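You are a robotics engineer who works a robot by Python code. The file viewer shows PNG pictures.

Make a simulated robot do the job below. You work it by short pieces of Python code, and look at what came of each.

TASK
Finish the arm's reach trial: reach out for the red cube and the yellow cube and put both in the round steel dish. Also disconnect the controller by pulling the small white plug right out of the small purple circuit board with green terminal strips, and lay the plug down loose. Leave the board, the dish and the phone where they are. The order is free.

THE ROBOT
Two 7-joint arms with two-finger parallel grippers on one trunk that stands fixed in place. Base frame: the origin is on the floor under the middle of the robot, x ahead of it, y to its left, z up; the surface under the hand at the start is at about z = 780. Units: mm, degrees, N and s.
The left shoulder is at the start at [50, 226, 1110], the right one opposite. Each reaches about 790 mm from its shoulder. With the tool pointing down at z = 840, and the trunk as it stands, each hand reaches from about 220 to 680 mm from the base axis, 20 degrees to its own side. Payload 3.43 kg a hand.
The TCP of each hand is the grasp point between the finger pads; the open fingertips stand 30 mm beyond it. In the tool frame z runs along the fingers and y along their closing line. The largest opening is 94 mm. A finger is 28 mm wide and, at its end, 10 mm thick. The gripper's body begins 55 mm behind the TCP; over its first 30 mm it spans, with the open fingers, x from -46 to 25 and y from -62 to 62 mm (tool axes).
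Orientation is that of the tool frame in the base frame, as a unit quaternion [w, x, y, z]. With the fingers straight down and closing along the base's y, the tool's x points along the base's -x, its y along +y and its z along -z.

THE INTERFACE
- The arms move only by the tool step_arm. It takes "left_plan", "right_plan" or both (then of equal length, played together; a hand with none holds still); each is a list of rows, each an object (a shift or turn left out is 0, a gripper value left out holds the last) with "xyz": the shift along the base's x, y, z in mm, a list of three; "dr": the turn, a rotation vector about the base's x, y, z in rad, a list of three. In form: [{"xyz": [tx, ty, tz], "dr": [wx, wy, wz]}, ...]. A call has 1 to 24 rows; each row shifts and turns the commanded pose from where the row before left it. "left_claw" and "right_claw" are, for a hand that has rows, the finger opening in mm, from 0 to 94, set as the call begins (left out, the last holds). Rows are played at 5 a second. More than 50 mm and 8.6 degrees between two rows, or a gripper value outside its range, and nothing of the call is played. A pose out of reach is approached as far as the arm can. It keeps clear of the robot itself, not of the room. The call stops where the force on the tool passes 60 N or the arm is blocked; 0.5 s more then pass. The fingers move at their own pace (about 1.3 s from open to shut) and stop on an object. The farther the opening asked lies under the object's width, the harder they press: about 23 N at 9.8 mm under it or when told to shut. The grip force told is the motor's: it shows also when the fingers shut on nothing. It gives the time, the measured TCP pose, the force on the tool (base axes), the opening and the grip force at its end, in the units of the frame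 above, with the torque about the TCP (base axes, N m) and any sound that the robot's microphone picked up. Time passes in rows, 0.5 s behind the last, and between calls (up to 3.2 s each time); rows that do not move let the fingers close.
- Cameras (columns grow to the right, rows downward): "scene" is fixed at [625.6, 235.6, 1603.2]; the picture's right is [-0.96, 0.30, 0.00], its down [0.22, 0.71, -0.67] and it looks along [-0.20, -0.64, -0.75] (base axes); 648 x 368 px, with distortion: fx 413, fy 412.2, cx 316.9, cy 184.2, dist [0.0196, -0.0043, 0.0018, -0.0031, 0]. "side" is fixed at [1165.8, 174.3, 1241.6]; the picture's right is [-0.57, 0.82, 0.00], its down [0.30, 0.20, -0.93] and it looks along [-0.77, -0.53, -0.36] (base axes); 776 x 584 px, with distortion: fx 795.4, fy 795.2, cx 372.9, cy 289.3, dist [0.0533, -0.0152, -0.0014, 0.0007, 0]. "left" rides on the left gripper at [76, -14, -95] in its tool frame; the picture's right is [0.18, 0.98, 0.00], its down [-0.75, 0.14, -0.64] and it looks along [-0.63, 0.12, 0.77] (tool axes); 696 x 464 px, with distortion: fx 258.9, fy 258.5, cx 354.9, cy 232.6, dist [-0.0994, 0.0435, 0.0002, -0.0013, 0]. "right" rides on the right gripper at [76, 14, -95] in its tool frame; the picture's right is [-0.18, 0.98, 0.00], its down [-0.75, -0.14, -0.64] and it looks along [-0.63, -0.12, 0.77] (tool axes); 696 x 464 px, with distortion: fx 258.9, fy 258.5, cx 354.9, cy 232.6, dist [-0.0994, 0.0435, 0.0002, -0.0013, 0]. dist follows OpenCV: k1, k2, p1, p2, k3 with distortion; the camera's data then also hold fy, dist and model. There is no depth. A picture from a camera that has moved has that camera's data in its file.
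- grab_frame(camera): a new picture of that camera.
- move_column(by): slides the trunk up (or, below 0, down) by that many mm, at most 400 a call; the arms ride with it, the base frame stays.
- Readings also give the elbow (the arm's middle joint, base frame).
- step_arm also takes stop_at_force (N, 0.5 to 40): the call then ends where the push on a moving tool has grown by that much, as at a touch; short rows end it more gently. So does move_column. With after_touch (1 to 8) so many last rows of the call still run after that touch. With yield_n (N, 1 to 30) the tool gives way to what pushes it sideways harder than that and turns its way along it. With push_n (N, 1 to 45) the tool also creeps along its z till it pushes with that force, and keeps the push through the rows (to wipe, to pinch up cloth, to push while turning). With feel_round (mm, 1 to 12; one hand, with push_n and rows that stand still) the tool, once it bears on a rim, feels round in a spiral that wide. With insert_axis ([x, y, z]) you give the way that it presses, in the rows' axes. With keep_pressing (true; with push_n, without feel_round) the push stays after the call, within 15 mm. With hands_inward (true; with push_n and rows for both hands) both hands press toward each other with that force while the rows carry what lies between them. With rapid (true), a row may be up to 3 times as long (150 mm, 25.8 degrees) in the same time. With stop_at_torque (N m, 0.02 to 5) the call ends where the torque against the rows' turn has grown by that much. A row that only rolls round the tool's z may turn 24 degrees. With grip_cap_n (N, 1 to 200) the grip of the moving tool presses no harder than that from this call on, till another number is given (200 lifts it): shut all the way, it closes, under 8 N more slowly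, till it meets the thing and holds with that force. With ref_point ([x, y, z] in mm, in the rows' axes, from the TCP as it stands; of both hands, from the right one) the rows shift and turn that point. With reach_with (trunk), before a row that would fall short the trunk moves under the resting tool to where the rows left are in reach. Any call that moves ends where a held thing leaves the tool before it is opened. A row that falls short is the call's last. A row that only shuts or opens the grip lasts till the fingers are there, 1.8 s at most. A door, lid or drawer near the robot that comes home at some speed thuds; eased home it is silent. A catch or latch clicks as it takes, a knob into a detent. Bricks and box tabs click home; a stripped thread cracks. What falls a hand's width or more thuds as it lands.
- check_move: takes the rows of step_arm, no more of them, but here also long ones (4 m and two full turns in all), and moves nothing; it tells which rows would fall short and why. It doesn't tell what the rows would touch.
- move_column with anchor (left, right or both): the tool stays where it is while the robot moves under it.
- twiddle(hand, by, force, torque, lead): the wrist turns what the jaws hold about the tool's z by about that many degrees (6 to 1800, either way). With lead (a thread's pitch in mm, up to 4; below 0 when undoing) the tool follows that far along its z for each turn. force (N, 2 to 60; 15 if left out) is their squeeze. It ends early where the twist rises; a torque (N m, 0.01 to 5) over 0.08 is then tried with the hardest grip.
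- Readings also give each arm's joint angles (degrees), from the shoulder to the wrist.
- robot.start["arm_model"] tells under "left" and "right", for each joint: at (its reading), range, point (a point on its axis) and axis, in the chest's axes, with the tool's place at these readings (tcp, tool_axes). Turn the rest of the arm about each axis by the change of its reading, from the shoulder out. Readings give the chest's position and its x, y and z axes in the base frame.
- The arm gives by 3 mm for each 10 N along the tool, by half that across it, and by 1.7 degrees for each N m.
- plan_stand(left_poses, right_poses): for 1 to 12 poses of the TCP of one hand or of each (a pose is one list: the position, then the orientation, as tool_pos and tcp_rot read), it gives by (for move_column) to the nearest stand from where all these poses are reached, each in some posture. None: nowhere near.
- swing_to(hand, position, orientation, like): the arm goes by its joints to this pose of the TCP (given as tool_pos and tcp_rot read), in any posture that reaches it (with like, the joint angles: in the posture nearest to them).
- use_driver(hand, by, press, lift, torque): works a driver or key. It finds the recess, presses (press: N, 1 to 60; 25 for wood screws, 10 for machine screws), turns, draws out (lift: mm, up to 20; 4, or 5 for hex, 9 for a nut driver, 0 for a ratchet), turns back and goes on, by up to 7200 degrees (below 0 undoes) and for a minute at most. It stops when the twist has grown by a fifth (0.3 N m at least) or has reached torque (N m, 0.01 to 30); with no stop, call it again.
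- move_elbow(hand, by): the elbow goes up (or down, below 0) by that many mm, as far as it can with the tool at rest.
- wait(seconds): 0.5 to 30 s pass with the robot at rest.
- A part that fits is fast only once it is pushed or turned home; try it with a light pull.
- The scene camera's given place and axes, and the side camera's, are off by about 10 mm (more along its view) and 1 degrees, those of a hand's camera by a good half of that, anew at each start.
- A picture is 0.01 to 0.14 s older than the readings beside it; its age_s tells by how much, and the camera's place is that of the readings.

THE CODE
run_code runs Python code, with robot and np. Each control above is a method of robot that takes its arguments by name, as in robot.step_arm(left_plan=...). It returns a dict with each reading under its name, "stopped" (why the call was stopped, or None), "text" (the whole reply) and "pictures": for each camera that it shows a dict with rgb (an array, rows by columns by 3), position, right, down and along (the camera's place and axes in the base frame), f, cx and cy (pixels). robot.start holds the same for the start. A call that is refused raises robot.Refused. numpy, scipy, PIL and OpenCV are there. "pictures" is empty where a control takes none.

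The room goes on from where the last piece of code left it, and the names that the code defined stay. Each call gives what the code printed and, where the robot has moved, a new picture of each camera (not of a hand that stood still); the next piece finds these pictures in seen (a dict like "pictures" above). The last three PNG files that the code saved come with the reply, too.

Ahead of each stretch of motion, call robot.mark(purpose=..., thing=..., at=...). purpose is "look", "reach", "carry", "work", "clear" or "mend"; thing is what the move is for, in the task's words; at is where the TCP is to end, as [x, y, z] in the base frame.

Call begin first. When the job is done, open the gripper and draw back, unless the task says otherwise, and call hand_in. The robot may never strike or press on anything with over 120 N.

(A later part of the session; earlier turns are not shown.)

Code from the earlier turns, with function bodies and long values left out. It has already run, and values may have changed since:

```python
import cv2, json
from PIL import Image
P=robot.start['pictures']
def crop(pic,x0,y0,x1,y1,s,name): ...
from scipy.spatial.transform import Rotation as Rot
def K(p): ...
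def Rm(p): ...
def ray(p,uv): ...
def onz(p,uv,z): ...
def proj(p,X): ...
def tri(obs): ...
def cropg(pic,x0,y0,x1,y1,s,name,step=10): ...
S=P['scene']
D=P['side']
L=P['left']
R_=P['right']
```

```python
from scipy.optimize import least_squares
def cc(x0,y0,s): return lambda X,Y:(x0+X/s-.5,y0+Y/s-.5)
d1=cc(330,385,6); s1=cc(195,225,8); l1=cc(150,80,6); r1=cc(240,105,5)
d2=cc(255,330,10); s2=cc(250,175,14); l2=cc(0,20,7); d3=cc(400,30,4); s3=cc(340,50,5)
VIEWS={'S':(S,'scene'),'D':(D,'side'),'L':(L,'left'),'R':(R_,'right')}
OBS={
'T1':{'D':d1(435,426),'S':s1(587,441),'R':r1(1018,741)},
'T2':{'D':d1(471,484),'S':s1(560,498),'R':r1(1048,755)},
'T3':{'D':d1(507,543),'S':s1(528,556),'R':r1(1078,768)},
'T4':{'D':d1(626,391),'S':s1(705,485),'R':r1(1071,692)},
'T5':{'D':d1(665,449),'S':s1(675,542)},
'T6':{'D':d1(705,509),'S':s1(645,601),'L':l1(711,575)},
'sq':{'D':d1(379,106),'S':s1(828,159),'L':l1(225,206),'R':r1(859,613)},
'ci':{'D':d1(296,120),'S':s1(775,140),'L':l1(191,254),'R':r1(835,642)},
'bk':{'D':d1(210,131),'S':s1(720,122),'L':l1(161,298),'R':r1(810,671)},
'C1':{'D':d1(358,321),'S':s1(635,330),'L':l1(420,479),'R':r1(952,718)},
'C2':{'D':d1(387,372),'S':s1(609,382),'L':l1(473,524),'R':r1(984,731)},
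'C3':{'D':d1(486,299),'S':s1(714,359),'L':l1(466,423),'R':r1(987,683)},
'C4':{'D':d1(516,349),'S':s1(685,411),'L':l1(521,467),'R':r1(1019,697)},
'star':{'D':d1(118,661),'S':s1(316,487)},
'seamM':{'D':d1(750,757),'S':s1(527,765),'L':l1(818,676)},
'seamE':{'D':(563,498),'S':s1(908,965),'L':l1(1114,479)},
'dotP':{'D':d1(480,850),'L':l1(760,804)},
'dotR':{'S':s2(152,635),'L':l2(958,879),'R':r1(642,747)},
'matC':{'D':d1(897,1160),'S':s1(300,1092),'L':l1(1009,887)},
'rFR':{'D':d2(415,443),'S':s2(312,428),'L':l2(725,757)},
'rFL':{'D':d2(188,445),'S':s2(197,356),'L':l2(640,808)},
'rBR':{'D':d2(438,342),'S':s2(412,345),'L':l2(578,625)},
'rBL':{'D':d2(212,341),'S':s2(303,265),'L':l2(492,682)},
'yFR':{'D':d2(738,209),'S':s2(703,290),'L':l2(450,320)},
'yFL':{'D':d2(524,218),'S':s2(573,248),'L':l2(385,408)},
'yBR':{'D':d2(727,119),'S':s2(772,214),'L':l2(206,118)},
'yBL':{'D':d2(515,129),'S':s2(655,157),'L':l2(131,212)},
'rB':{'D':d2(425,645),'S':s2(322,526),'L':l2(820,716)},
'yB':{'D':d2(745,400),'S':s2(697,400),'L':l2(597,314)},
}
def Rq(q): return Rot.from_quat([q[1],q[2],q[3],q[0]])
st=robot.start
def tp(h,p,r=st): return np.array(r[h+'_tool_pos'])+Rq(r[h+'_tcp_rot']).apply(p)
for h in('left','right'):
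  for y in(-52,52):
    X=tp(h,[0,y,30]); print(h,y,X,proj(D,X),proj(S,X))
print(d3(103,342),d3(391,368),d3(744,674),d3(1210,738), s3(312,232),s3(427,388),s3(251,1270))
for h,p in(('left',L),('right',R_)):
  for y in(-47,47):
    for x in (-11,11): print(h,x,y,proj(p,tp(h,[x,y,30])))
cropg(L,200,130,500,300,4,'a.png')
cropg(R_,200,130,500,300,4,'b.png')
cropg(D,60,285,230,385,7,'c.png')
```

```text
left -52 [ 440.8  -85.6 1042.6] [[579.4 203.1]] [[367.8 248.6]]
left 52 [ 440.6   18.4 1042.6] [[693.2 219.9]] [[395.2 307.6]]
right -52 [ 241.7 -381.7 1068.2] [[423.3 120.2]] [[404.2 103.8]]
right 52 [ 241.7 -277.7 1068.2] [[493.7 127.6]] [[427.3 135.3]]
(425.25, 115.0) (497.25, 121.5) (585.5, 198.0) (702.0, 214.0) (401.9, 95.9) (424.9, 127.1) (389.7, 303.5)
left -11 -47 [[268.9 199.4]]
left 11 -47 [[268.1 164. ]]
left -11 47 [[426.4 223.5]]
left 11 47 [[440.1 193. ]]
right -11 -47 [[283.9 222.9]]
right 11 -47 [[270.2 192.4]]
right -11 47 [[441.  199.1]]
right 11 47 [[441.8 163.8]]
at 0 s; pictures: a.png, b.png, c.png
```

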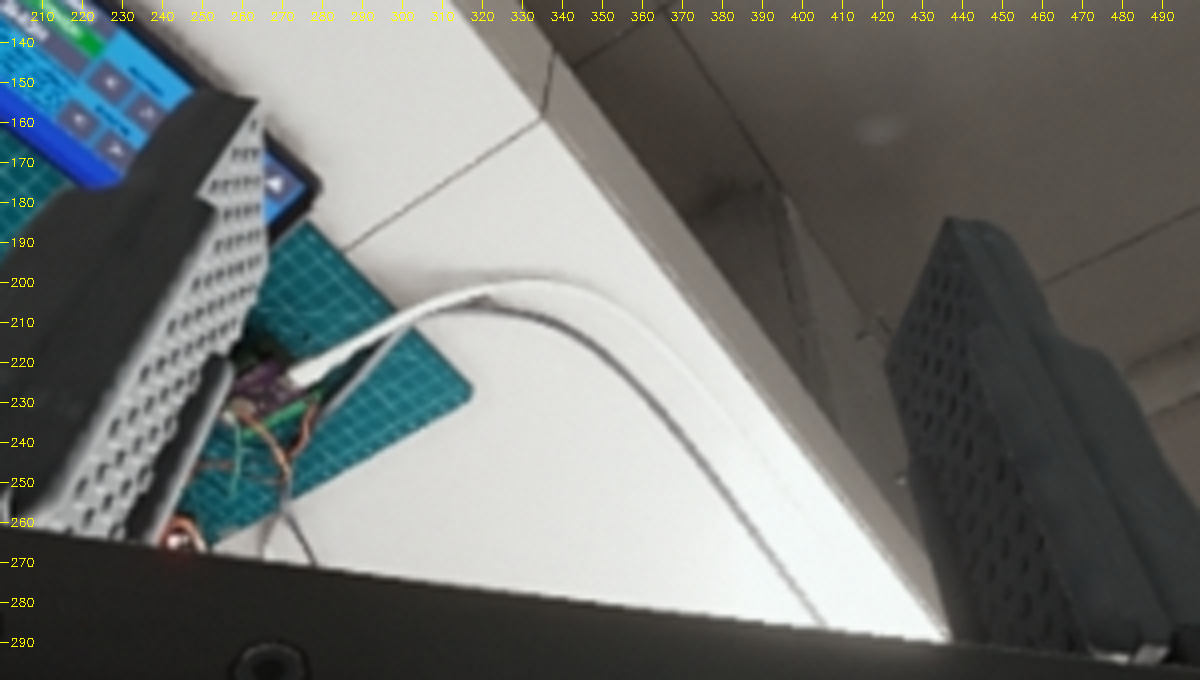

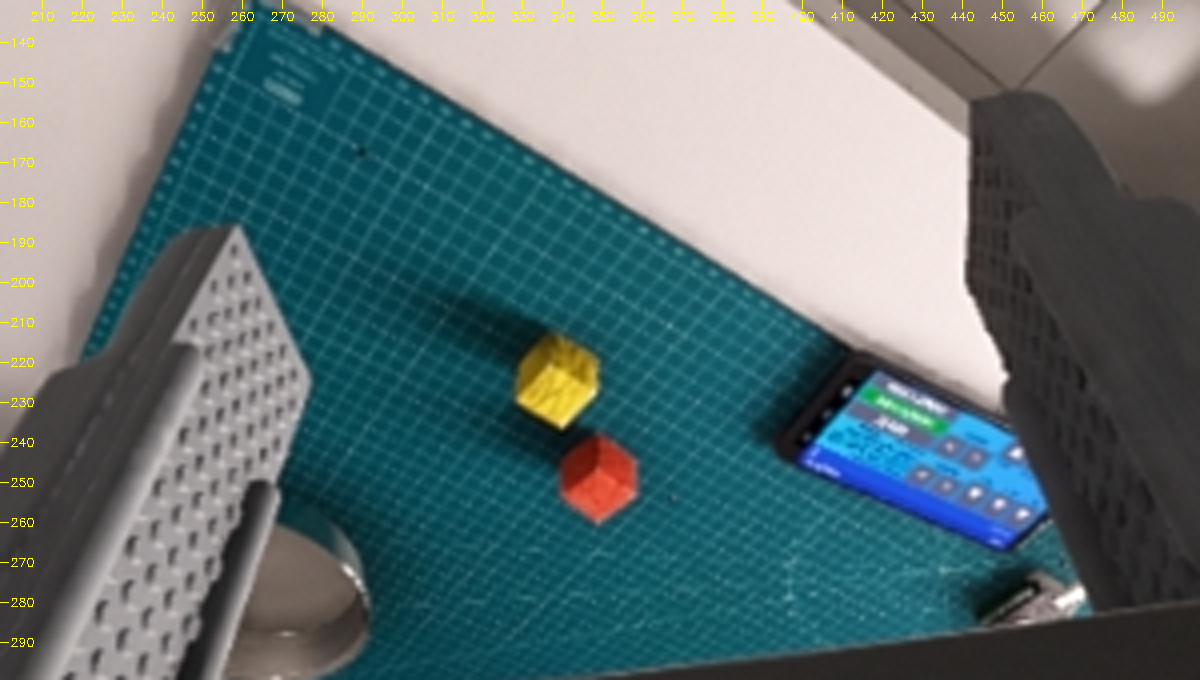

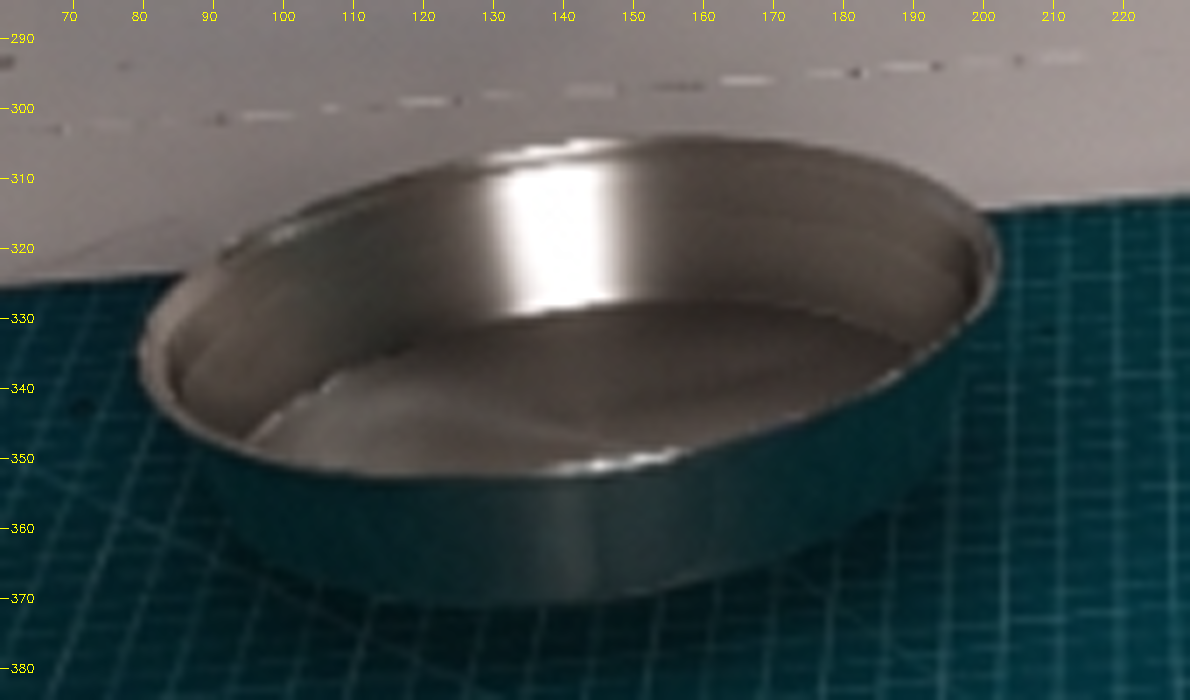

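```python
CAMS=['scene','side','left','right']
def corr(p,c):
    q=dict(p); R=Rm(p); u,_,vt=np.linalg.svd(R); R=u@vt
    q['position']=np.array(p['position'])+R@c[:3]
    R2=R@Rot.from_rotvec(np.radians(c[3:])).as_matrix()
    q['right'],q['down'],q['along']=R2.T
    return q
KNOWN=[ ('D',tp('right',[0,-52,30]),d3(103,342),1.5),('D',tp('right',[0,52,30]),d3(391,368),1.5),
('D',tp('left',[0,-52,30]),d3(744,674),1.5),('D',tp('left',[0,52,30]),d3(1210,738),1.5),
('S',tp('right',[0,-52,30]),s3(312,228),1.5),('S',tp('right',[0,52,30]),s3(427,388),1.5),('S',tp('left',[0,52,30]),s3(251,1268),1.5)]
TIPS=[('L','left',1,-47,(264,154)),('L','left',-1,-47,(266.3,197)),('L','left',1,47,(436.3,183.7)),('L','left',-1,47,(421,221.5)),
('R','right',1,-47,(258.5,185.3)),('R','right',-1,-47,(277,224)),('R','right',1,47,(442,154.5)),('R','right',-1,47,(440.5,199.5))]
ZP={'seamM':(780,2),'seamE':(780,2)}
FLAT=[['T1','T2','T3','T4','T5','T6','sq','ci','bk','C1','C2','C3','C4'],['star','dotP','dotR','matC'],['rFR','rFL','rBR','rBL','yFR','yFL','yBR','yBL']]
def BA(verbose=True):
    names=list(OBS)
    X0=np.array([tri([(VIEWS[v][0],uv) for v,uv in OBS[n].items()])[0] for n in names])
    def f(x,show=False):
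        C={c:x[6*i:6*i+6] for i,c in enumerate(CAMS)}
        w=x[24]; X=dict(zip(names,x[25:].reshape(-1,3)))
        V={v:corr(p,C[c]) for v,(p,c) in VIEWS.items()}
        r=[]
        for c in CAMS:
            s=np.array([7,7,12,.7,.7,.7])*(1 if c in('scene','side') else .55)
            r+=list(C[c]/s)
        r.append((w-13.5)/1)
        for v in V:
            ns=[n for n in names if v in OBS[n]]
            if not ns: continue
            e=proj(V[v],[X[n] for n in ns])-np.array([OBS[n][v] for n in ns])
            if show: print(v,'rms',np.sqrt((e**2).mean()).round(2),[(n,ee) for n,ee in zip(ns,e) if np.abs(ee).max()>1.2])
            r+=list(e.ravel()/.5)
        for v,Xk,uv,s in KNOWN:
            e=proj(V[v],Xk)[0]-uv; r+=list(e/s)
            if show: print('known',v,e)
        for v,h,sx,y,uv in TIPS:
            e=proj(V[v],tp(h,[sx*w,y,30]))[0]-uv; r+=list(e/1.2)
            if show: print('tip',v,e)
        for n,(z,s) in ZP.items(): r.append((X[n][2]-z)/s)
        for g in FLAT:
            zs=np.array([X[n][2] for n in g]); r+=list((zs-zs.mean())/.4)
        return np.array(r)
    x0=np.r_[np.zeros(24),13.5,X0.ravel()]
    sol=least_squares(f,x0,loss='soft_l1',f_scale=2,x_scale='jac',max_nfev=40)
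    if verbose: f(sol.x,True)
    return {c:sol.x[6*i:6*i+6] for i,c in enumerate(CAMS)},dict(zip(names,sol.x[25:].reshape(-1,3))),sol.x[24]
CAL,PT,w=BA()
print(CAL,w)
for n in PT: print(n,PT[n])
```

```text
S rms 0.27 [('yFR', array([-0.5,  1.3]))]
D rms 0.18 []
L rms 0.26 []
R rms 0.18 []
known D [ 1.  -0.9]
known D [ 0.4 -0.2]
known D [ 0.8 -0.8]
known D [ 0.2 -0.2]
known S [ 0.1 -0.7]
known S [ 0.1 -0.2]
known S [-0.1 -1.2]
tip L [0.8 0.6]
tip L [-0.1  0.3]
tip L [-0.2 -0.1]
tip L [-0.7 -0.8]
tip R [ 0.4 -0.3]
tip R [0.2 0.2]
tip R [-0.4 -0.2]
tip R [-0.2  0.3]
{'scene': array([ 3.3, -1.6, 13.7, -1.3,  0.4, -0.6]), 'side': array([-5.2, -0.8,  8.6, -0.3,  0.1,  0.2]), 'left': array([ 3.1,  3.2, -2.3, -0.1, -0.2,  0.1]), 'right': array([ 1.6,  0.3,  7.3, -0.2,  0.5, -0.1])} 13.358400152780618
T1 [ 587.3 -196.   794.5]
T2 [ 598.  -182.2  794.5]
T3 [ 609.  -168.6  794.5]
T4 [ 560.8 -174.9  794.6]
T5 [ 571.8 -161.1  794.5]
T6 [ 582.9 -147.5  794.5]
sq [ 503.6 -261.6  794.5]
ci [ 516.4 -271.9  794.5]
bk [ 529.2 -282.4  794.6]
C1 [ 567.6 -224.3  794.5]
C2 [ 578.2 -211.3  794.5]
C3 [ 549.5 -209.8  794.6]
C4 [ 560.1 -197.   794.6]
star [ 658.1 -209.6  784.7]
seamM [ 618.8 -119.4  780.8]
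seamE [543.1 -44.6 780.1]
dotP [ 665.4 -138.2  784.8]
dotR [ 569.9 -358.3  784.7]
matC [687.2 -58.3 784.3]
rFR [ 537.1 -373.3  812.2]
rFL [ 551.8 -394.9  812.1]
rBR [ 515.7 -387.7  812.3]
rBL [ 530.7 -409.4  812.2]
yFR [ 467.2 -380.4  812.4]
yFL [ 484.6 -399.3  812.3]
yBR [ 448.  -396.9  812.4]
yBL [ 464.7 -416.6  812.2]
rB [ 536.7 -373.7  785.6]
yB [ 467.6 -379.7  786.6]
at 0 s; pictures: none, as the robot has not moved
```

```python
def V(v): return corr(VIEWS[v][0],CAL[VIEWS[v][1]])
Sc,Dc,Lc,Rc=V('S'),V('D'),V('L'),V('R')
d4=cc(60,285,7)
rim=[d4(*p) for p in[(138,355),(200,262),(400,180),(680,136),(900,168),(1001,260),(900,381),(600,470),(380,478),(220,447)]]
def circ(pts):
    p=np.array(pts)[:,:2]; A=np.c_[2*p,np.ones(len(p))]; s=np.linalg.lstsq(A,(p**2).sum(1),rcond=None)[0]; return s[:2],np.sqrt(s[2]+s[:2]@s[:2])
for z in(810,815,820,825):
    c,r=circ([onz(Dc,p,z) for p in rim]); print(z,c,r,proj(Sc,[*c,z]))
def ortho(p,c,z,half,s,ang=0,grid=10):
    # view from above; picture right = u axis, up = v axis
    a=np.radians(ang); u=np.array([np.cos(a),np.sin(a),0]); v=np.array([-np.sin(a),np.cos(a),0])
    n=int(2*half*s); g=(np.arange(n)+.5)/s-half
    X=np.array([c[0],c[1],z])+g[None,:,None]*u-g[:,None,None]*v
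    uv=proj(p,X.reshape(-1,3)).reshape(n,n,2).astype(np.float32)
    im=cv2.remap(p['rgb'],uv[...,0],uv[...,1],cv2.INTER_CUBIC).copy()
    for k in range(-int(half//grid)*grid,int(half)+1,grid):
        q=int((k+half)*s); cv2.line(im,(q,0),(q,8),(255,255,0),1); cv2.putText(im,str(k),(q-10,20),0,0.35,(255,255,0),1)
        q=int((half-k)*s); cv2.line(im,(0,q),(8,q),(255,255,0),1); cv2.putText(im,str(k),(10,q+4),0,0.35,(255,255,0),1)
    m=int(half*s); cv2.drawMarker(im,(m,m),(255,0,0),cv2.MARKER_CROSS,12,1)
    return im
print('plug front',tri([(Dc,d1(428,797)),(Sc,s1(274,726)),(Lc,l1(738,868))]))
print('plug back',tri([(Dc,d1(531,793)),(Sc,s1(317,755))]))
print('relief end',tri([(Dc,d1(632,784)),(Sc,s1(366,788))]))
Image.fromarray(np.hstack([ortho(p,(682,-152),806,70,4,0) for p in(Sc,Dc,Lc)])).save('a.png')
Image.fromarray(ortho(Sc,(560,-330),785,420,1.2,0,50)).save('b.png')
Image.fromarray(np.hstack([ortho(p,(555,-632),818,100,3,0,20) for p in(Sc,Dc,Rc)])).save('c.png')
```

```text
810 [ 544.4 -628.4] 77.80218936757004 [[248.1 136. ]]
815 [ 551.6 -619.2] 76.89597267834657 [[245.9 137.4]]
820 [ 558.8 -609.9] 75.9897559891315 [[243.7 138.8]]
825 [ 566.  -600.7] 75.0835392999112 [[241.5 140.2]]
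plug front (array([ 677.9, -139.7,  801.9]), [0.1, 0.5, 0.6])
plug back (array([ 668.8, -128.2,  802.1]), [0.5, 0.5])
relief end (array([ 658.9, -116.9,  802.1]), [0.2, 0.2])
at 0 s; pictures: a.png, b.png, c.png
```

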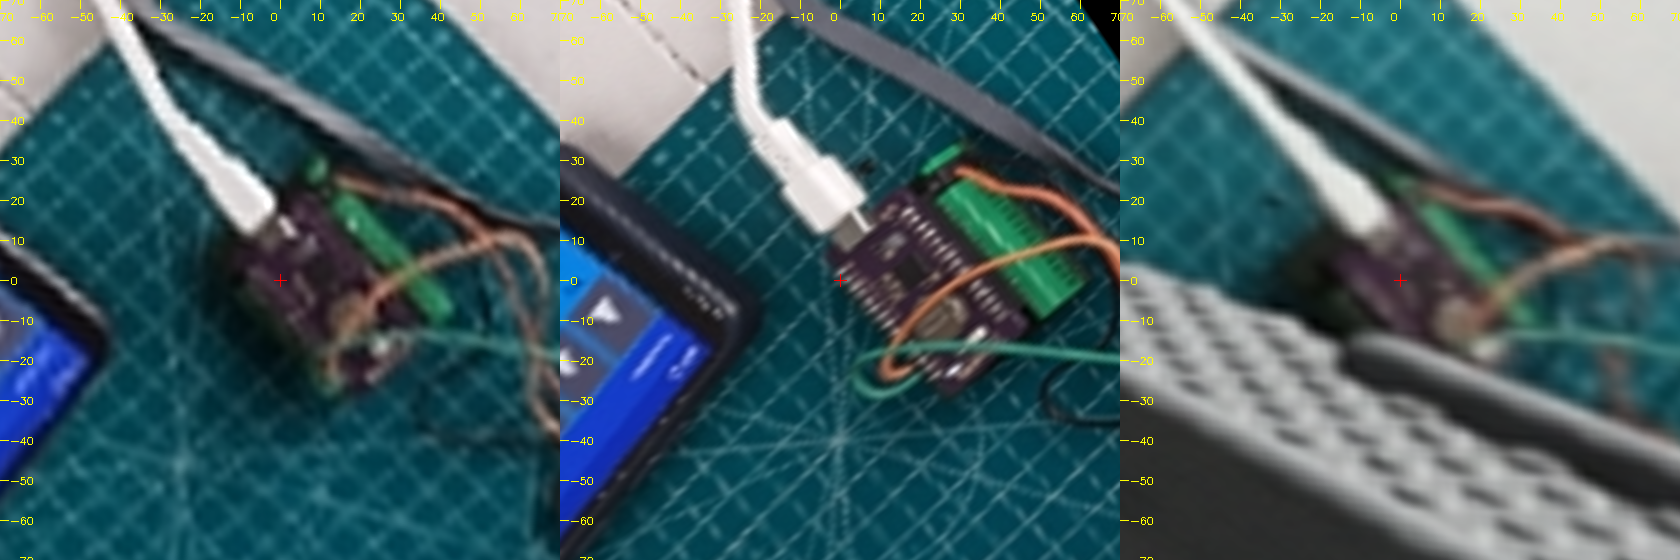

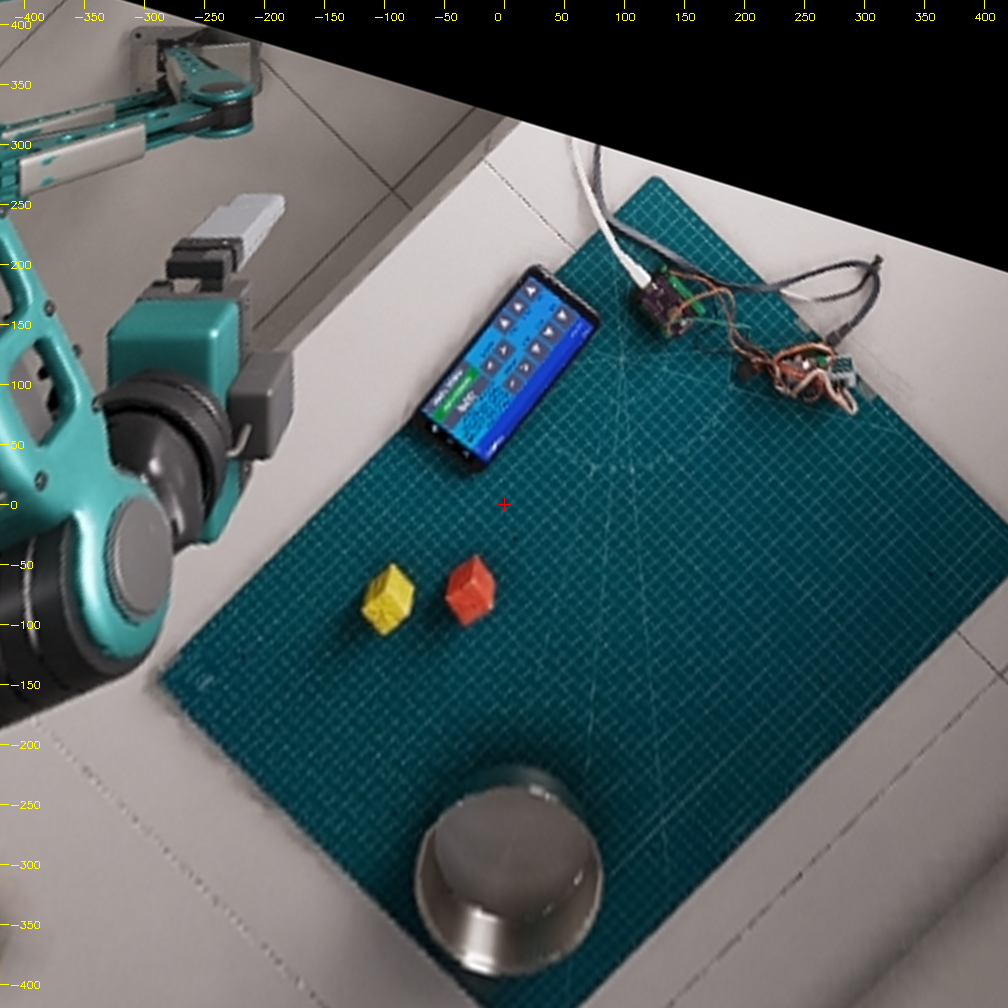

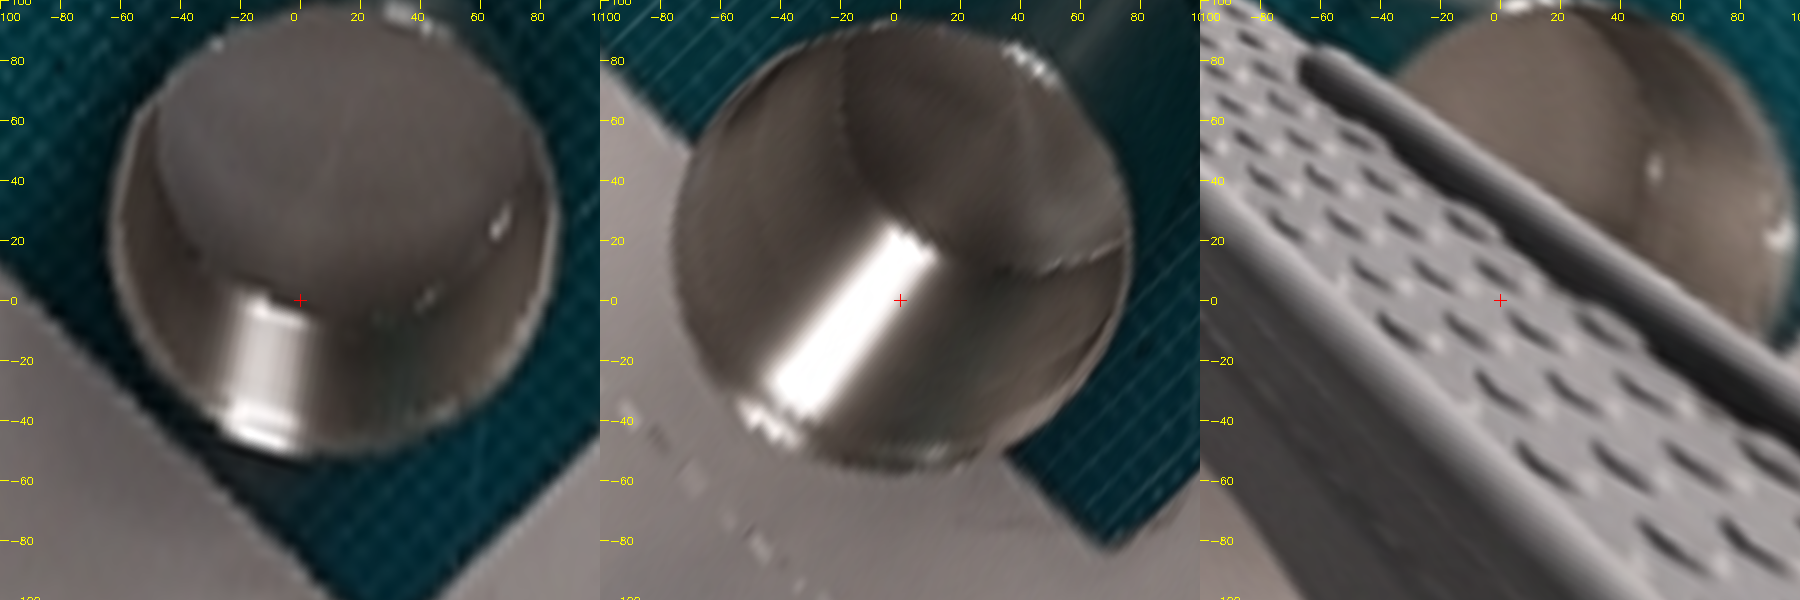

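```python
from scipy.interpolate import CubicSpline, PchipInterpolator
from scipy.spatial.transform import Slerp
R0=Rot.from_matrix(np.diag([-1,1,-1.]))
def ori(yaw,tilt): # fingers point toward azimuth yaw, tilt from the vertical
    return Rot.from_euler('z',yaw,degrees=True)*Rot.from_euler('y',-tilt,degrees=True)*R0
def qw(R): q=R.as_quat(); return [float(q[3]),*map(float,q[:3])]
last=robot.start
def pose(h): return np.array(last[h+'_tool_pos'],float),Rq(last[h+'_tcp_rot'])
def bez(Pn,u):
    Pn=[np.array(p,float) for p in Pn]
    while len(Pn)>1: Pn=[a*(1-u)+b*u for a,b in zip(Pn,Pn[1:])]
    return Pn[0]
def path(p0,Ra,ctrl,Rb,n=None,vmax=42,wmax=7.5,rot=(0,1)):
    us=np.linspace(0,1,400); C=np.array([bez([p0]+list(ctrl),u) for u in us])
    sl=np.r_[0,np.cumsum(np.linalg.norm(np.diff(C,axis=0),axis=1))]
    rv=(Rb*Ra.inv()).as_rotvec()
    for N in ([n] if n else range(2,25)):
        t=np.linspace(0,1,N+1); e=.25*t+.75*(1-np.cos(np.pi*t))/2
        Pp=np.array([np.interp(e*sl[-1],sl,C[:,k]) for k in range(3)]).T
        g=np.clip((e-rot[0])/(rot[1]-rot[0]),0,1)
        dp=np.diff(Pp,axis=0); dg=np.diff(g)
        if np.linalg.norm(dp,axis=1).max()<=vmax and np.degrees(np.linalg.norm(rv))*dg.max()<=wmax: break
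    return [{'xyz':[float(a) for a in d],'dr':[float(a) for a in rv*k]} for d,k in zip(dp,dg)]
def to(h,ctrl,Rb=None,**k):
    p,R=pose(h); return path(p,R,ctrl,R if Rb is None else Rb,**k)
def step(**k):
    global last
    r=robot.step_arm(**k); last={**last,**r}; print(r['text']); return r
MAT=784.3
YC=np.array([466.1,-398.3,798.3]); RC=np.array([533.8,-391.3,798.3]); DISH=np.array([566,-602.])
TIL=28
Ry=ori(-48.5,TIL); Rr=ori(-56,TIL); Rd=ori(-42,TIL)
def tcp_for(c,R,back=25): return np.array(c,float)-back*R.apply([0,0,1])
dd=np.array([np.cos(np.radians(-42)),np.sin(np.radians(-42))])
def chk(h,poses):
    p,R=pose(h); rows=[]
    for q,Q in poses:
        rows.append({'xyz':list(map(float,q-p)),'dr':list(map(float,(Q*R.inv()).as_rotvec()))}); p,R=q,Q
    print(robot.check_move(**{h+'_plan':rows})['text'])
up=np.array([0,0,1.])
gy=tcp_for(YC,Ry); gr=tcp_for(RC,Rr); py=tcp_for([*(DISH+18*dd),801],Rd); pr=tcp_for([*(DISH-22*dd),801],Rd)
Rb=ori(58,42); pb=np.array([689,-153,802.])-Rb.apply([13.4,0,30])
print(gy,gr,py,pr,pb)
chk('right',[(gy+60*up,Ry),(gy,Ry),(py+70*up,Rd),(py,Rd),(gr+60*up,Rr),(gr,Rr),(pr+70*up,Rd),(pr,Rd),(pr+80*up,Rd),(pb+50*up,Rb),(pb,Rb)])
Rp=ori(-50,40); sx=np.array([-.643,.766,0]); pp=np.array([677.9,-139.7,805])+1.5*sx-Rp.apply([-13.4,0,30])
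print(pp)
chk('left',[(pp+50*up,Rp),(pp,Rp),(pp+30*sx,Rp)])
```

```text
[ 458.3 -389.5  820.4] [ 527.2 -381.6  820.4] [ 570.7 -606.2  823.1] [ 540.9 -579.4  823.1] [ 683.6 -161.6  833.3]
right hand would fall short: row 4, 5, 8, 10, 11 (row 4: joint 1 at its end (1 is at the shoulder); short by 59.0 mm and 0.0 degrees; another posture of the arm reaches the last pose; with reach_with the robot looks for a place from which the rows are in reach)
[ 657.9 -115.9  819.4]
left hand would fall short: row 1, 2, 3 (row 1: joint 7 at its end (1 is at the shoulder); short by 38.0 mm and 8.0 degrees; another posture of the arm reaches the last pose; with reach_with the robot looks for a place from which the rows are in reach)
at 0 s; pictures: scene, side
```

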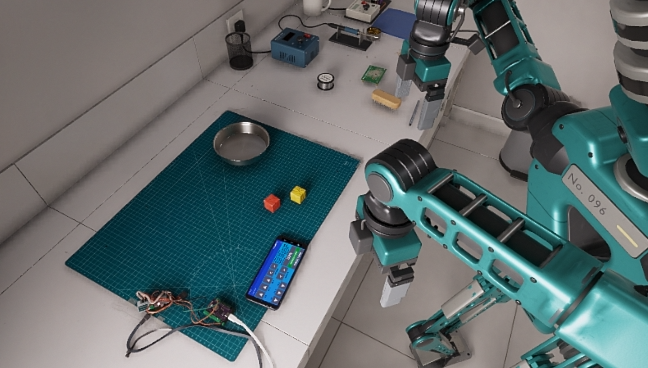

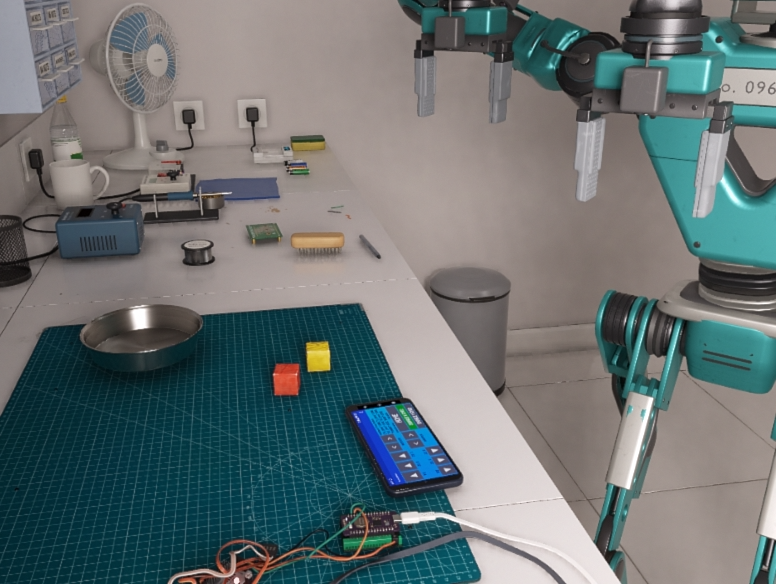

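```python
AM=robot.start['arm_model']
def fk(h,q,cz=1110.3):
    m=AM[h]; R=np.eye(3); t=np.zeros(3); pts=[]
    for i in range(7):
        a=np.array(m['axis'][i]); a=a/np.linalg.norm(a); p=np.array(m['point'][i])
        pts.append(R@p+t)
        Ri=cv2.Rodrigues(a*np.radians(q[i]-m['at'][i]))[0]
        t=t+R@(p-Ri@p); R=R@Ri
    o=np.array([-.1,-.5,cz])
    return R@np.array(m['tcp'])+t+o, R@np.array(m['tool_axes']).T, np.array(pts)+o
def ik(h,p,Q,q0,cz=1110.3,reg=0.01):
    lo,hi=np.array(AM[h]['range']).T; Qm=Q.as_matrix()
    def f(q):
        x,R,_=fk(h,q,cz); return np.r_[x-p,200*cv2.Rodrigues(R@Qm.T)[0].ravel(),reg*(q-q0)]
    s=least_squares(f,np.clip(q0,lo+1,hi-1),bounds=(lo,hi),max_nfev=60); return s.x,np.linalg.norm(s.fun[:6])
rng=np.random.default_rng(0)
def allik(h,p,Q,cz=1110.3,n=25):
    lo,hi=np.array(AM[h]['range']).T; out=[]
    for k in range(n):
        q,e=ik(h,p,Q,rng.uniform(lo,hi),cz,0.001)
        if e<1: out.append(q)
    out.sort(key=lambda q:q[0])
    for q in out: print('  ',q.round(0),'elbow',fk(h,q,cz)[2][3].round(0),'margin',np.minimum(q-lo,hi-q).min().round(0))
q=np.array(AM['right']['at'])
for nm,p,Q in[('gy+',gy+60*up,Ry),('gy',gy,Ry),('py+',py+70*up,Rd),('py',py,Rd),('gr',gr,Rr),('pr',pr,Rd),('pb+',pb+50*up,Rb),('pb',pb,Rb)]:
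    q,e=ik('right',p,Q,q); w_=fk('right',q)[2]; print(nm,q,round(e,1),np.linalg.norm(w_[5]-w_[1]).round())
print('py');allik('right',py,Rd,n=14)
print('pb');allik('right',pb,Rb,n=14)
print('pp');allik('left',pp,Rp,n=14)
print(robot.plan_stand(left_poses=[[*pp,*qw(Rp)]],right_poses=[[*gy,*qw(Ry)],[*py,*qw(Rd)],[*pb,*qw(Rb)]])['text'])
```

```text
gy+ [ -48.7  128.    22.5  111.9 -110.    56.9  -70.9] 0.0 368.0
gy [ -56.4  137.8   14.9  108.3 -115.7   44.7  -58. ] 0.0 382.0
py+ [ -66.   136.4    9.9   50.3  -44.4   36.4 -150.8] 0.1 558.0
py [ -66.   138.2   -0.    61.5  -42.5   20.  -145.1] 32.3 534.0
gr [-64.8 147.   21.3  89.7 -97.5  45.3 -65.9] 0.0 452.0
pr [ -66.   139.     0.1   65.1  -48.1   20.5 -138.2] 4.4 525.0
pb+ [ -66.   147.    31.7   79.6 -164.   -18.6  -93.3] 83.8 485.0
pb [ -66.   147.    29.2   83.1 -164.   -14.7  -94.2] 107.0 474.0
py
   [  53.   49.  -33.   44. -138.   66. -152.] elbow [ 227. -447.  999.] margin 20.0
   [ 60.  53. -54.  44.  55. -61.  33.] elbow [ 225. -460. 1023.] margin 42.0
   [  69.   56.  -77.   44. -112.   55. -144.] elbow [ 227. -466. 1049.] margin 28.0
   [  75.   56.  -89.   44. -105.   52. -142.] elbow [ 230. -467. 1062.] margin 30.0
   [ 87.  15. 117.  44. -97. -43. -21.] elbow [ 338. -323. 1087.] margin 30.0
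   [ 90.  17. 124.  44.  74.  40. 160.] elbow [ 336. -330. 1099.] margin 12.0
   [  94.   20.  134.   44. -119.  -36.  -17.] elbow [ 331. -342. 1114.] margin 13.0
   [  97.   49. -144.   44.  114.  -37.   36.] elbow [ 257. -449. 1118.] margin 3.0
   [  97.   23.  145.   44. -135.  -32.  -12.] elbow [ 324. -357. 1127.] margin 2.0
pb
   [  61.   -1.   20.   33. -159.   77.  109.] elbow [ 325. -226.  979.] margin 5.0
   [ 63.  14. -36.  34.  73. -65. -60.] elbow [ 323. -289.  991.] margin 32.0
   [ 64.  15. -39.  34.  76. -64. -59.] elbow [ 323. -292.  993.] margin 32.0
   [ 67.  18. -55.  34.  90. -60. -59.] elbow [ 325. -304. 1006.] margin 32.0
   [ 82. -11. 109.  33. 122.  70.  85.] elbow [ 348. -185. 1061.] margin 12.0
   [  85.   19. -121.   34.  -22.   46.  109.] elbow [ 341. -306. 1074.] margin 26.0
pp
by: None
at 0 s; pictures: scene, side
```

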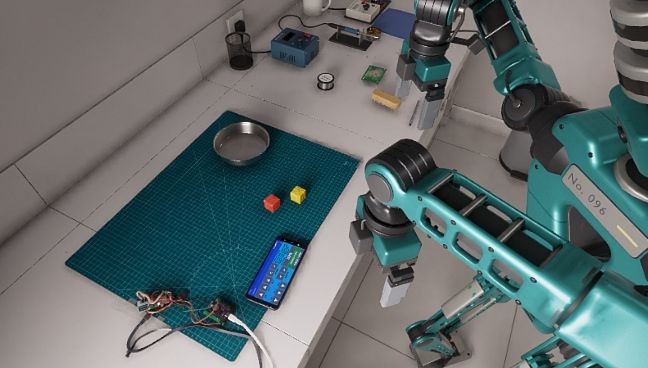

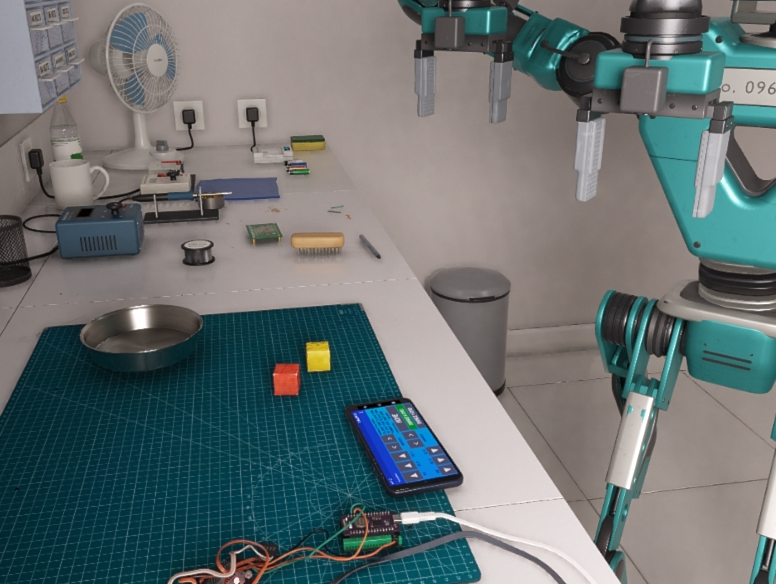

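```python
FL=Rot.from_euler('z',180,degrees=True)
for cz in (1110.3,1030):
  for tl in (45,52):
    Rp=ori(-50,tl); pp=np.array([677.9,-139.7,807])+1.5*sx-Rp.apply([-13.4,0,30])
    print('cz',cz,'tilt',tl,pp); allik('left',pp,Rp,cz,n=12)
    if cz>1100: print(robot.plan_stand(left_poses=[[*pp,*qw(Rp)]])['text'],robot.plan_stand(left_poses=[[*pp,*qw(Rp*FL)]])['text'])
for p,Q in[(gy,Ry),(py,Rd),(pb,Rb),(pb,Rb*FL)]:
    print(robot.plan_stand(right_poses=[[*p,*qw(Q)]])['text'])
```

```text
cz 1110.3 tilt 45 [ 657.2 -115.   818.7]
   [ 63. -17. -37.  23.  47. -44. -30.] elbow [314. 125. 995.] margin 6.0
   [  69.  -13.  -69.   23. -104.   38.  155.] elbow [ 325.  139. 1011.] margin 10.0
   [ 71. -12. -79.  23.  86. -36. -24.] elbow [ 328.  141. 1018.] margin 11.0
   [  77.  -13. -106.   23.  115.  -30.  -26.] elbow [ 333.  140. 1037.] margin 10.0
   [  78.  -13. -115.   23.  -53.   28.  152.] elbow [ 334.  138. 1044.] margin 10.0
by: None by: None
cz 1110.3 tilt 52 [ 656.4 -114.1  814.9]
   [ 56. -16. -28.  32.  41. -41. -34.] elbow [299. 134. 961.] margin 7.0
   [ 63.  -9. -62.  32.  69. -33. -25.] elbow [319. 162. 983.] margin 14.0
   [ 69.  -7. -86.  32. -89.  26. 158.] elbow [ 331.  170. 1007.] margin 14.0
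   [  74.   -7. -101.   32.  -71.   21.  156.] elbow [ 336.  169. 1024.] margin 16.0
by: -100.0 by: -100.0
cz 1030 tilt 45 [ 657.2 -115.   818.7]
   [ 62. -18. -22.  39.  29. -60. -25.] elbow [312. 124. 914.] margin 5.0
   [ 74.  -7. -67.  39.  68. -48. -11.] elbow [339. 170. 953.] margin 16.0
   [ 75.  -6. -73.  39.  74. -46. -10.] elbow [342. 173. 961.] margin 17.0
   [  85.   -6. -100.   39.  -79.   36.  170.] elbow [ 349.  176. 1001.] margin 2.0
   [  88.   -6. -109.   39.  -68.   32.  168.] elbow [ 349.  172. 1014.] margin 4.0
   [  94.   -9. -126.   39.  -43.   27.  161.] elbow [ 347.  160. 1038.] margin 11.0
   [  95.  -10. -131.   39.  145.  -26.  -22.] elbow [ 346.  155. 1044.] margin 13.0
   [  97.  -12. -137.   39.  154.  -25.  -26.] elbow [ 344.  150. 1049.] margin 10.0
cz 1030 tilt 52 [ 656.4 -114.1  814.9]
   [  55.  -21.  -10.   46. -158.   58.  148.] elbow [292. 112. 884.] margin 2.0
   [ 76.  -1. -83.  46.  80. -34.  -6.] elbow [345. 200. 959.] margin 22.0
   [ 76.  -1. -83.  46.  80. -33.  -6.] elbow [345. 200. 961.] margin 22.0
   [  92.   -5. -122.   46.  -52.   17.  165.] elbow [ 352.  184. 1030.] margin 7.0
   [  97.   -8. -136.   46.  -20.   14.  146.] elbow [ 348.  168. 1050.] margin 11.0
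by: 0.0
by: -100.0
by: -100.0
by: -100.0
at 0 s; pictures: scene, side
```

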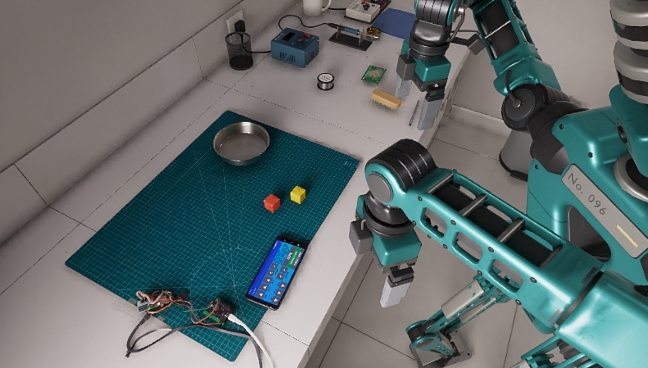

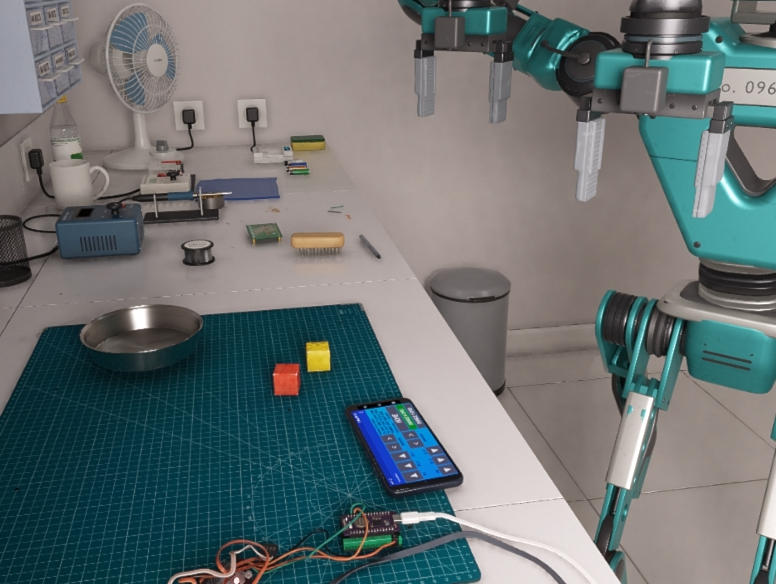

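```python
cz=1010.3
pre=gy+np.array([-13,15,65])
q0=np.array(AM['right']['at'])
for seed in ([50,70,-20,100,-100,60,-130],[75,70,-60,100,-100,60,-130],[90,70,-90,100,-90,60,-130],[110,70,-110,100,-80,60,-130]):
    q,e=ik('right',pre,Ry,np.array(seed,float),cz); print('pre',q,round(e,1),fk('right',q,cz)[2][3])
    print('   path',[tuple(fk('right',q0+(q-q0)*u,cz)[0].round().astype(int).tolist()) for u in np.linspace(0,1,6)])
    for nm,p,Q in[('gy',gy,Ry),('py+',py+70*up,Rd),('py',py,Rd),('gr',gr,Rr),('pr',pr,Rd),('pb+',pb+50*up,Rb*FL),('pb',pb,Rb*FL)]:
        q,e=ik('right',p,Q,q,cz); w_=fk('right',q,cz)[2]; print('   ',nm,q.round(),round(e,1),np.linalg.norm(w_[5]-w_[1]).round(),w_[3].round())
```

```text
pre [  57.9   63.4  -42.7  116.5 -125.1  111.7  -96.6] 0.0 [ 183.5 -491.6  944. ]
   path [(242, -331, 999), (280, -366, 975), (319, -389, 947), (360, -398, 919), (402, -393, 897), (445, -375, 885)]
    gy [  49.   65.  -45.  113. -131.  101.  -97.] 0.0 363.0 [ 168. -495.  928.]
    py+ [  75.   55.  -46.   50. -132.   84. -152.] 0.0 558.0 [ 233. -467.  977.]
    py [  66.   56.  -46.   51. -130.   76. -149.] 0.0 556.0 [ 223. -469.  949.]
    gr [  58.   50.  -49.   94. -138.  104.  -98.] 0.0 436.0 [ 231. -451.  913.]
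    pr [  57.   63.  -42.   68. -128.   79. -140.] 0.0 517.0 [ 186. -490.  941.]
    pb+ [ 76.  21. -46.  45. -99.  75. -44.] 0.0 568.0 [ 334. -320.  955.]
    pb [ 71.  20. -46.  44. -99.  71. -47.] 0.0 569.0 [ 329. -319.  931.]
pre [  78.3   69.1  -67.9  116.5 -117.4  102.9  -91.1] 0.0 [ 174.5 -503.3  992.2]
   path [(242, -331, 999), (277, -364, 973), (315, -384, 942), (356, -391, 912), (400, -386, 892), (445, -375, 885)]
    gy [  71.   70.  -72.  113. -124.   93.  -91.] 0.0 363.0 [ 168. -505.  977.]
    py+ [  85.   59.  -68.   50. -118.   78. -148.] 0.0 558.0 [ 224. -476. 1003.]
    py [  77.   59.  -69.   51. -117.   70. -145.] 0.0 556.0 [ 218. -478.  978.]
    gr [  73.   56.  -71.   94. -127.   96.  -90.] 0.0 436.0 [ 231. -466.  962.]
    pr [  72.   67.  -67.   68. -118.   73. -136.] 0.0 517.0 [ 181. -499.  976.]
    pb+ [ 78.  22. -52.  45. -94.  73. -44.] 0.0 568.0 [ 334. -326.  963.]
    pb [ 73.  22. -52.  44. -94.  69. -47.] 0.0 569.0 [ 329. -325.  939.]
pre [  98.8   70.4  -91.8  116.5 -112.5   96.2  -87.9] 0.0 [ 169.4 -505.6 1028.1]
   path [(242, -331, 999), (276, -362, 970), (315, -378, 936), (358, -379, 905), (402, -374, 886), (445, -375, 885)]
    gy [  94.   70.  -99.  113. -119.   86.  -87.] 0.0 363.0 [ 170. -506. 1016.]
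    py+ [  97.   60.  -91.   50. -106.   72. -146.] 0.0 558.0 [ 219. -478. 1031.]
    py [  89.   60.  -92.   51. -105.   64. -143.] 0.0 556.0 [ 218. -480. 1005.]
    gr [  90.   57.  -94.   94. -118.   88.  -85.] 0.0 436.0 [ 232. -470. 1009.]
    pr [  89.   68.  -92.   69. -109.   67. -133.] 0.0 517.0 [ 181. -501. 1006.]
    pb+ [ 81.  24. -61.  45. -86.  70. -44.] 0.0 568.0 [ 333. -333.  975.]
    pb [ 76.  24. -61.  44. -86.  66. -47.] 0.0 569.0 [ 329. -332.  951.]
pre [ 117.7   68.9 -113.9  116.5 -108.3   89.7  -85.5] 0.0 [ 165.7 -503.  1061.8]
   path [(242, -331, 999), (277, -359, 966), (318, -366, 929), (362, -360, 898), (406, -356, 881), (445, -375, 885)]
    gy [ 108.   69. -116.  113. -116.   81.  -84.] 0.0 363.0 [ 172. -503. 1042.]
    py+ [ 104.   59. -106.   50.  -98.   68. -145.] 0.0 558.0 [ 218. -477. 1048.]
    py [  96.   60. -106.   51.  -98.   60. -142.] 0.0 556.0 [ 219. -479. 1022.]
    gr [ 100.   56. -107.   94. -113.   83.  -83.] 0.0 436.0 [ 234. -467. 1035.]
    pr [  97.   68. -105.   69. -105.   63. -132.] 0.0 517.0 [ 182. -500. 1022.]
    pb+ [ 87.  26. -79.  45. -70.  64. -46.] 0.0 568.0 [ 332. -341. 1001.]
    pb [ 82.  26. -78.  44. -71.  60. -48.] 0.0 569.0 [ 330. -340.  975.]
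at 0 s; pictures: none, as the robot has not moved
```

```python
fl=lambda a:[float(x) for x in a]
robot.mark(purpose='reach',thing='yellow cube',at=fl(gy))
r=robot.move_column(by=-100); last={**last,**r}; print(r['text'])
if not r['stopped']:
    r=robot.swing_to(hand='right',position=fl(pre),orientation=qw(Ry),like=[78.3,69.1,-67.9,116.5,-117.4,102.9,-91.1]); last={**last,**r}; print(r['text'])
```

```text
t: 1.8
left_tool_pos: [440.9, -33.4, 972.0]
left_tcp_rot: [0.0, -0.001, 1.0, -0.001]
left_ft_force: [-0.3, 0.1, 0.5]
left_wrist_torque: [-0.04, -0.03, 0.03]
left_grip_width: 94.1
left_finger_force: 0.0
left_joint angles: [122.6, 4.7, -105.7, 77.1, -55.5, 86.4, -113.2]
left_elbow: [307.4, 231.6, 1167.8]
right_tool_pos: [241.6, -329.5, 998.7]
right_tcp_rot: [-0.001, 0.0, 1.0, 0.0]
right_ft_force: [0.7, 1.0, -0.2]
right_wrist_torque: [0.02, 0.03, 0.0]
right_grip_width: 94.1
right_finger_force: 0.1
right_joint angles: [26.2, 109.9, 8.0, 131.5, -52.4, 102.3, -137.7]
right_elbow: [21.2, -511.1, 1113.4]
trunk travel left (down, up): [-37.0, 230.0]
chest position: [-0.3, -0.1, 1009.5]
chest axes: [[1.0, 0.0, 0.0], [0.0, 1.0, 0.0], [0.0, 0.0, 1.0]]
t: 4.5
left_tool_pos: [441.1, -32.7, 972.2]
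left_tcp_rot: [0.0, -0.001, 1.0, 0.0]
left_ft_force: [0.6, 0.6, 0.7]
left_wrist_torque: [-0.01, 0.0, 0.02]
left_grip_width: 94.1
left_finger_force: 0.0
left_joint angles: [122.5, 4.7, -105.8, 77.2, -55.6, 86.3, -113.1]
left_elbow: [307.8, 229.1, 1168.7]
right_tool_pos: [443.8, -375.8, 885.7]
right_tcp_rot: [0.222, 0.398, 0.884, -0.101]
right_ft_force: [0.0, 0.0, 0.3]
right_wrist_torque: [-0.01, 0.0, 0.0]
right_grip_width: 94.1
right_finger_force: 0.0
right_joint angles: [76.9, 69.1, -66.3, 116.7, -118.0, 103.3, -91.3]
right_elbow: [170.7, -502.0, 990.9]
trunk travel left (down, up): [-37.0, 230.0]
chest position: [-0.3, 0.0, 1010.0]
chest axes: [[1.0, 0.0, 0.0], [0.0, 1.0, -0.0001], [0.0, 0.0001, 1.0]]
at 5 s; pictures: scene, right, left, side
```

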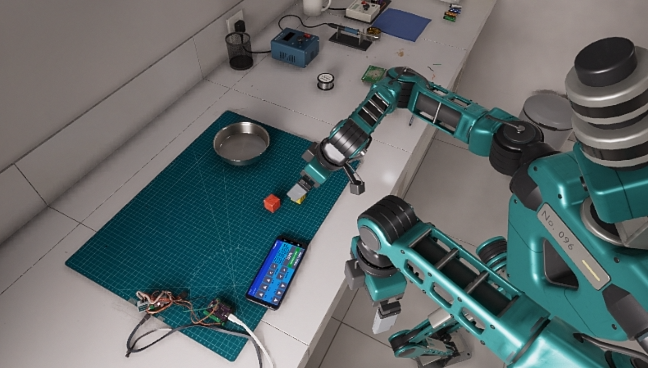

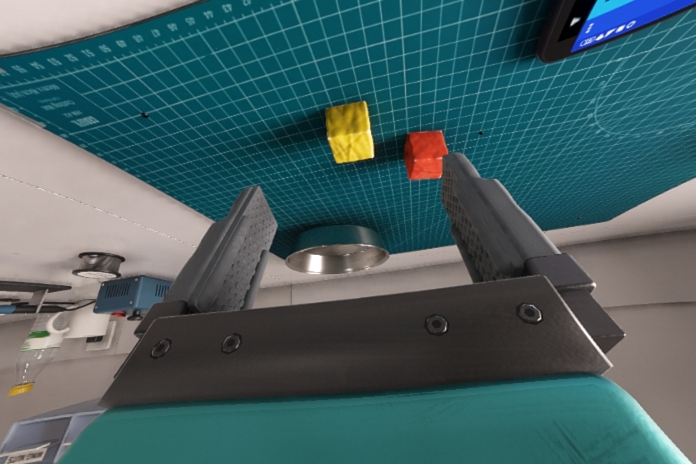

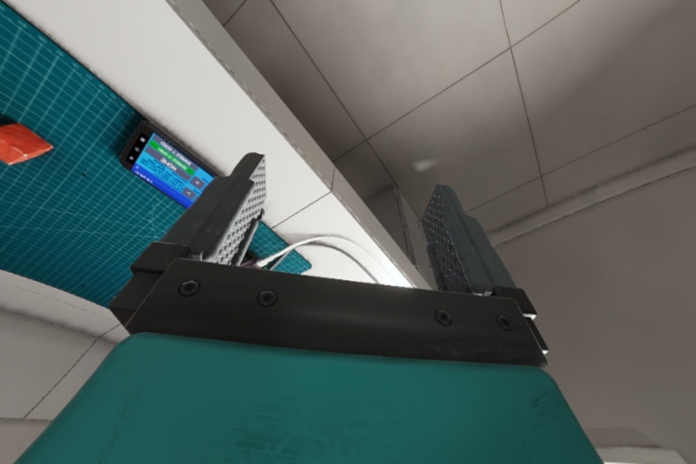

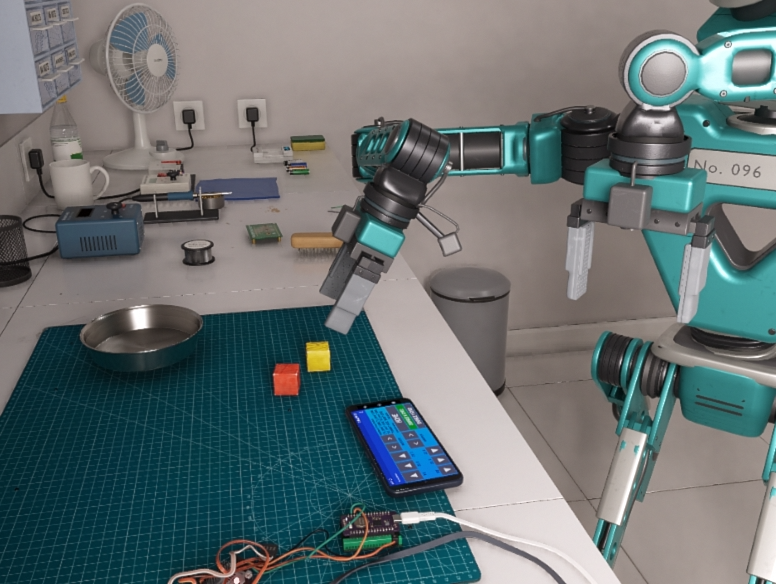

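```python
R2=seen['right']; D2=seen['side']; S2=seen['scene']; L2=seen['left']; st2=dict(last)
VIEWS['R2']=(R2,'right'); VIEWS['L2']=(L2,'left')
def overlay(p,pts,x0,y0,x1,y1,s,name):
    cropg(p,x0,y0,x1,y1,s,name); im=np.array(Image.open(name))
    for n,X in pts.items():
        u,v=proj(p,X)[0]; a=(int((u-x0+.5)*s),int((v-y0+.5)*s))
        if abs(a[0])<5000 and abs(a[1])<5000:
            cv2.circle(im,a,3,(255,0,255),1); cv2.putText(im,n,(a[0]+5,a[1]-5),0,.4,(255,255,255),1)
    Image.fromarray(im).save(name)
overlay(V('R2'),PT,300,0,640,200,4,'a.png')
overlay(corr(D2,CAL['side']),{f'{x},{y}':tp('right',[x,y,30],last) for x in(-13.4,13.4) for y in(-47,57)},300,170,480,380,5,'b.png')
chk('right',[(gy,Ry),(gy+70*up,Ry),(py+70*up,Rd),(py,Rd),(py+70*up,Rd),(gr+60*up,Rr),(gr,Rr),(pr+70*up,Rd),(pr,Rd),(pr+80*up,Rd),(pb+50*up,Rb*FL),(pb,Rb*FL)])
```

```text
every row is in reach
at 5 s; pictures: scene, side, a.png, b.png
```

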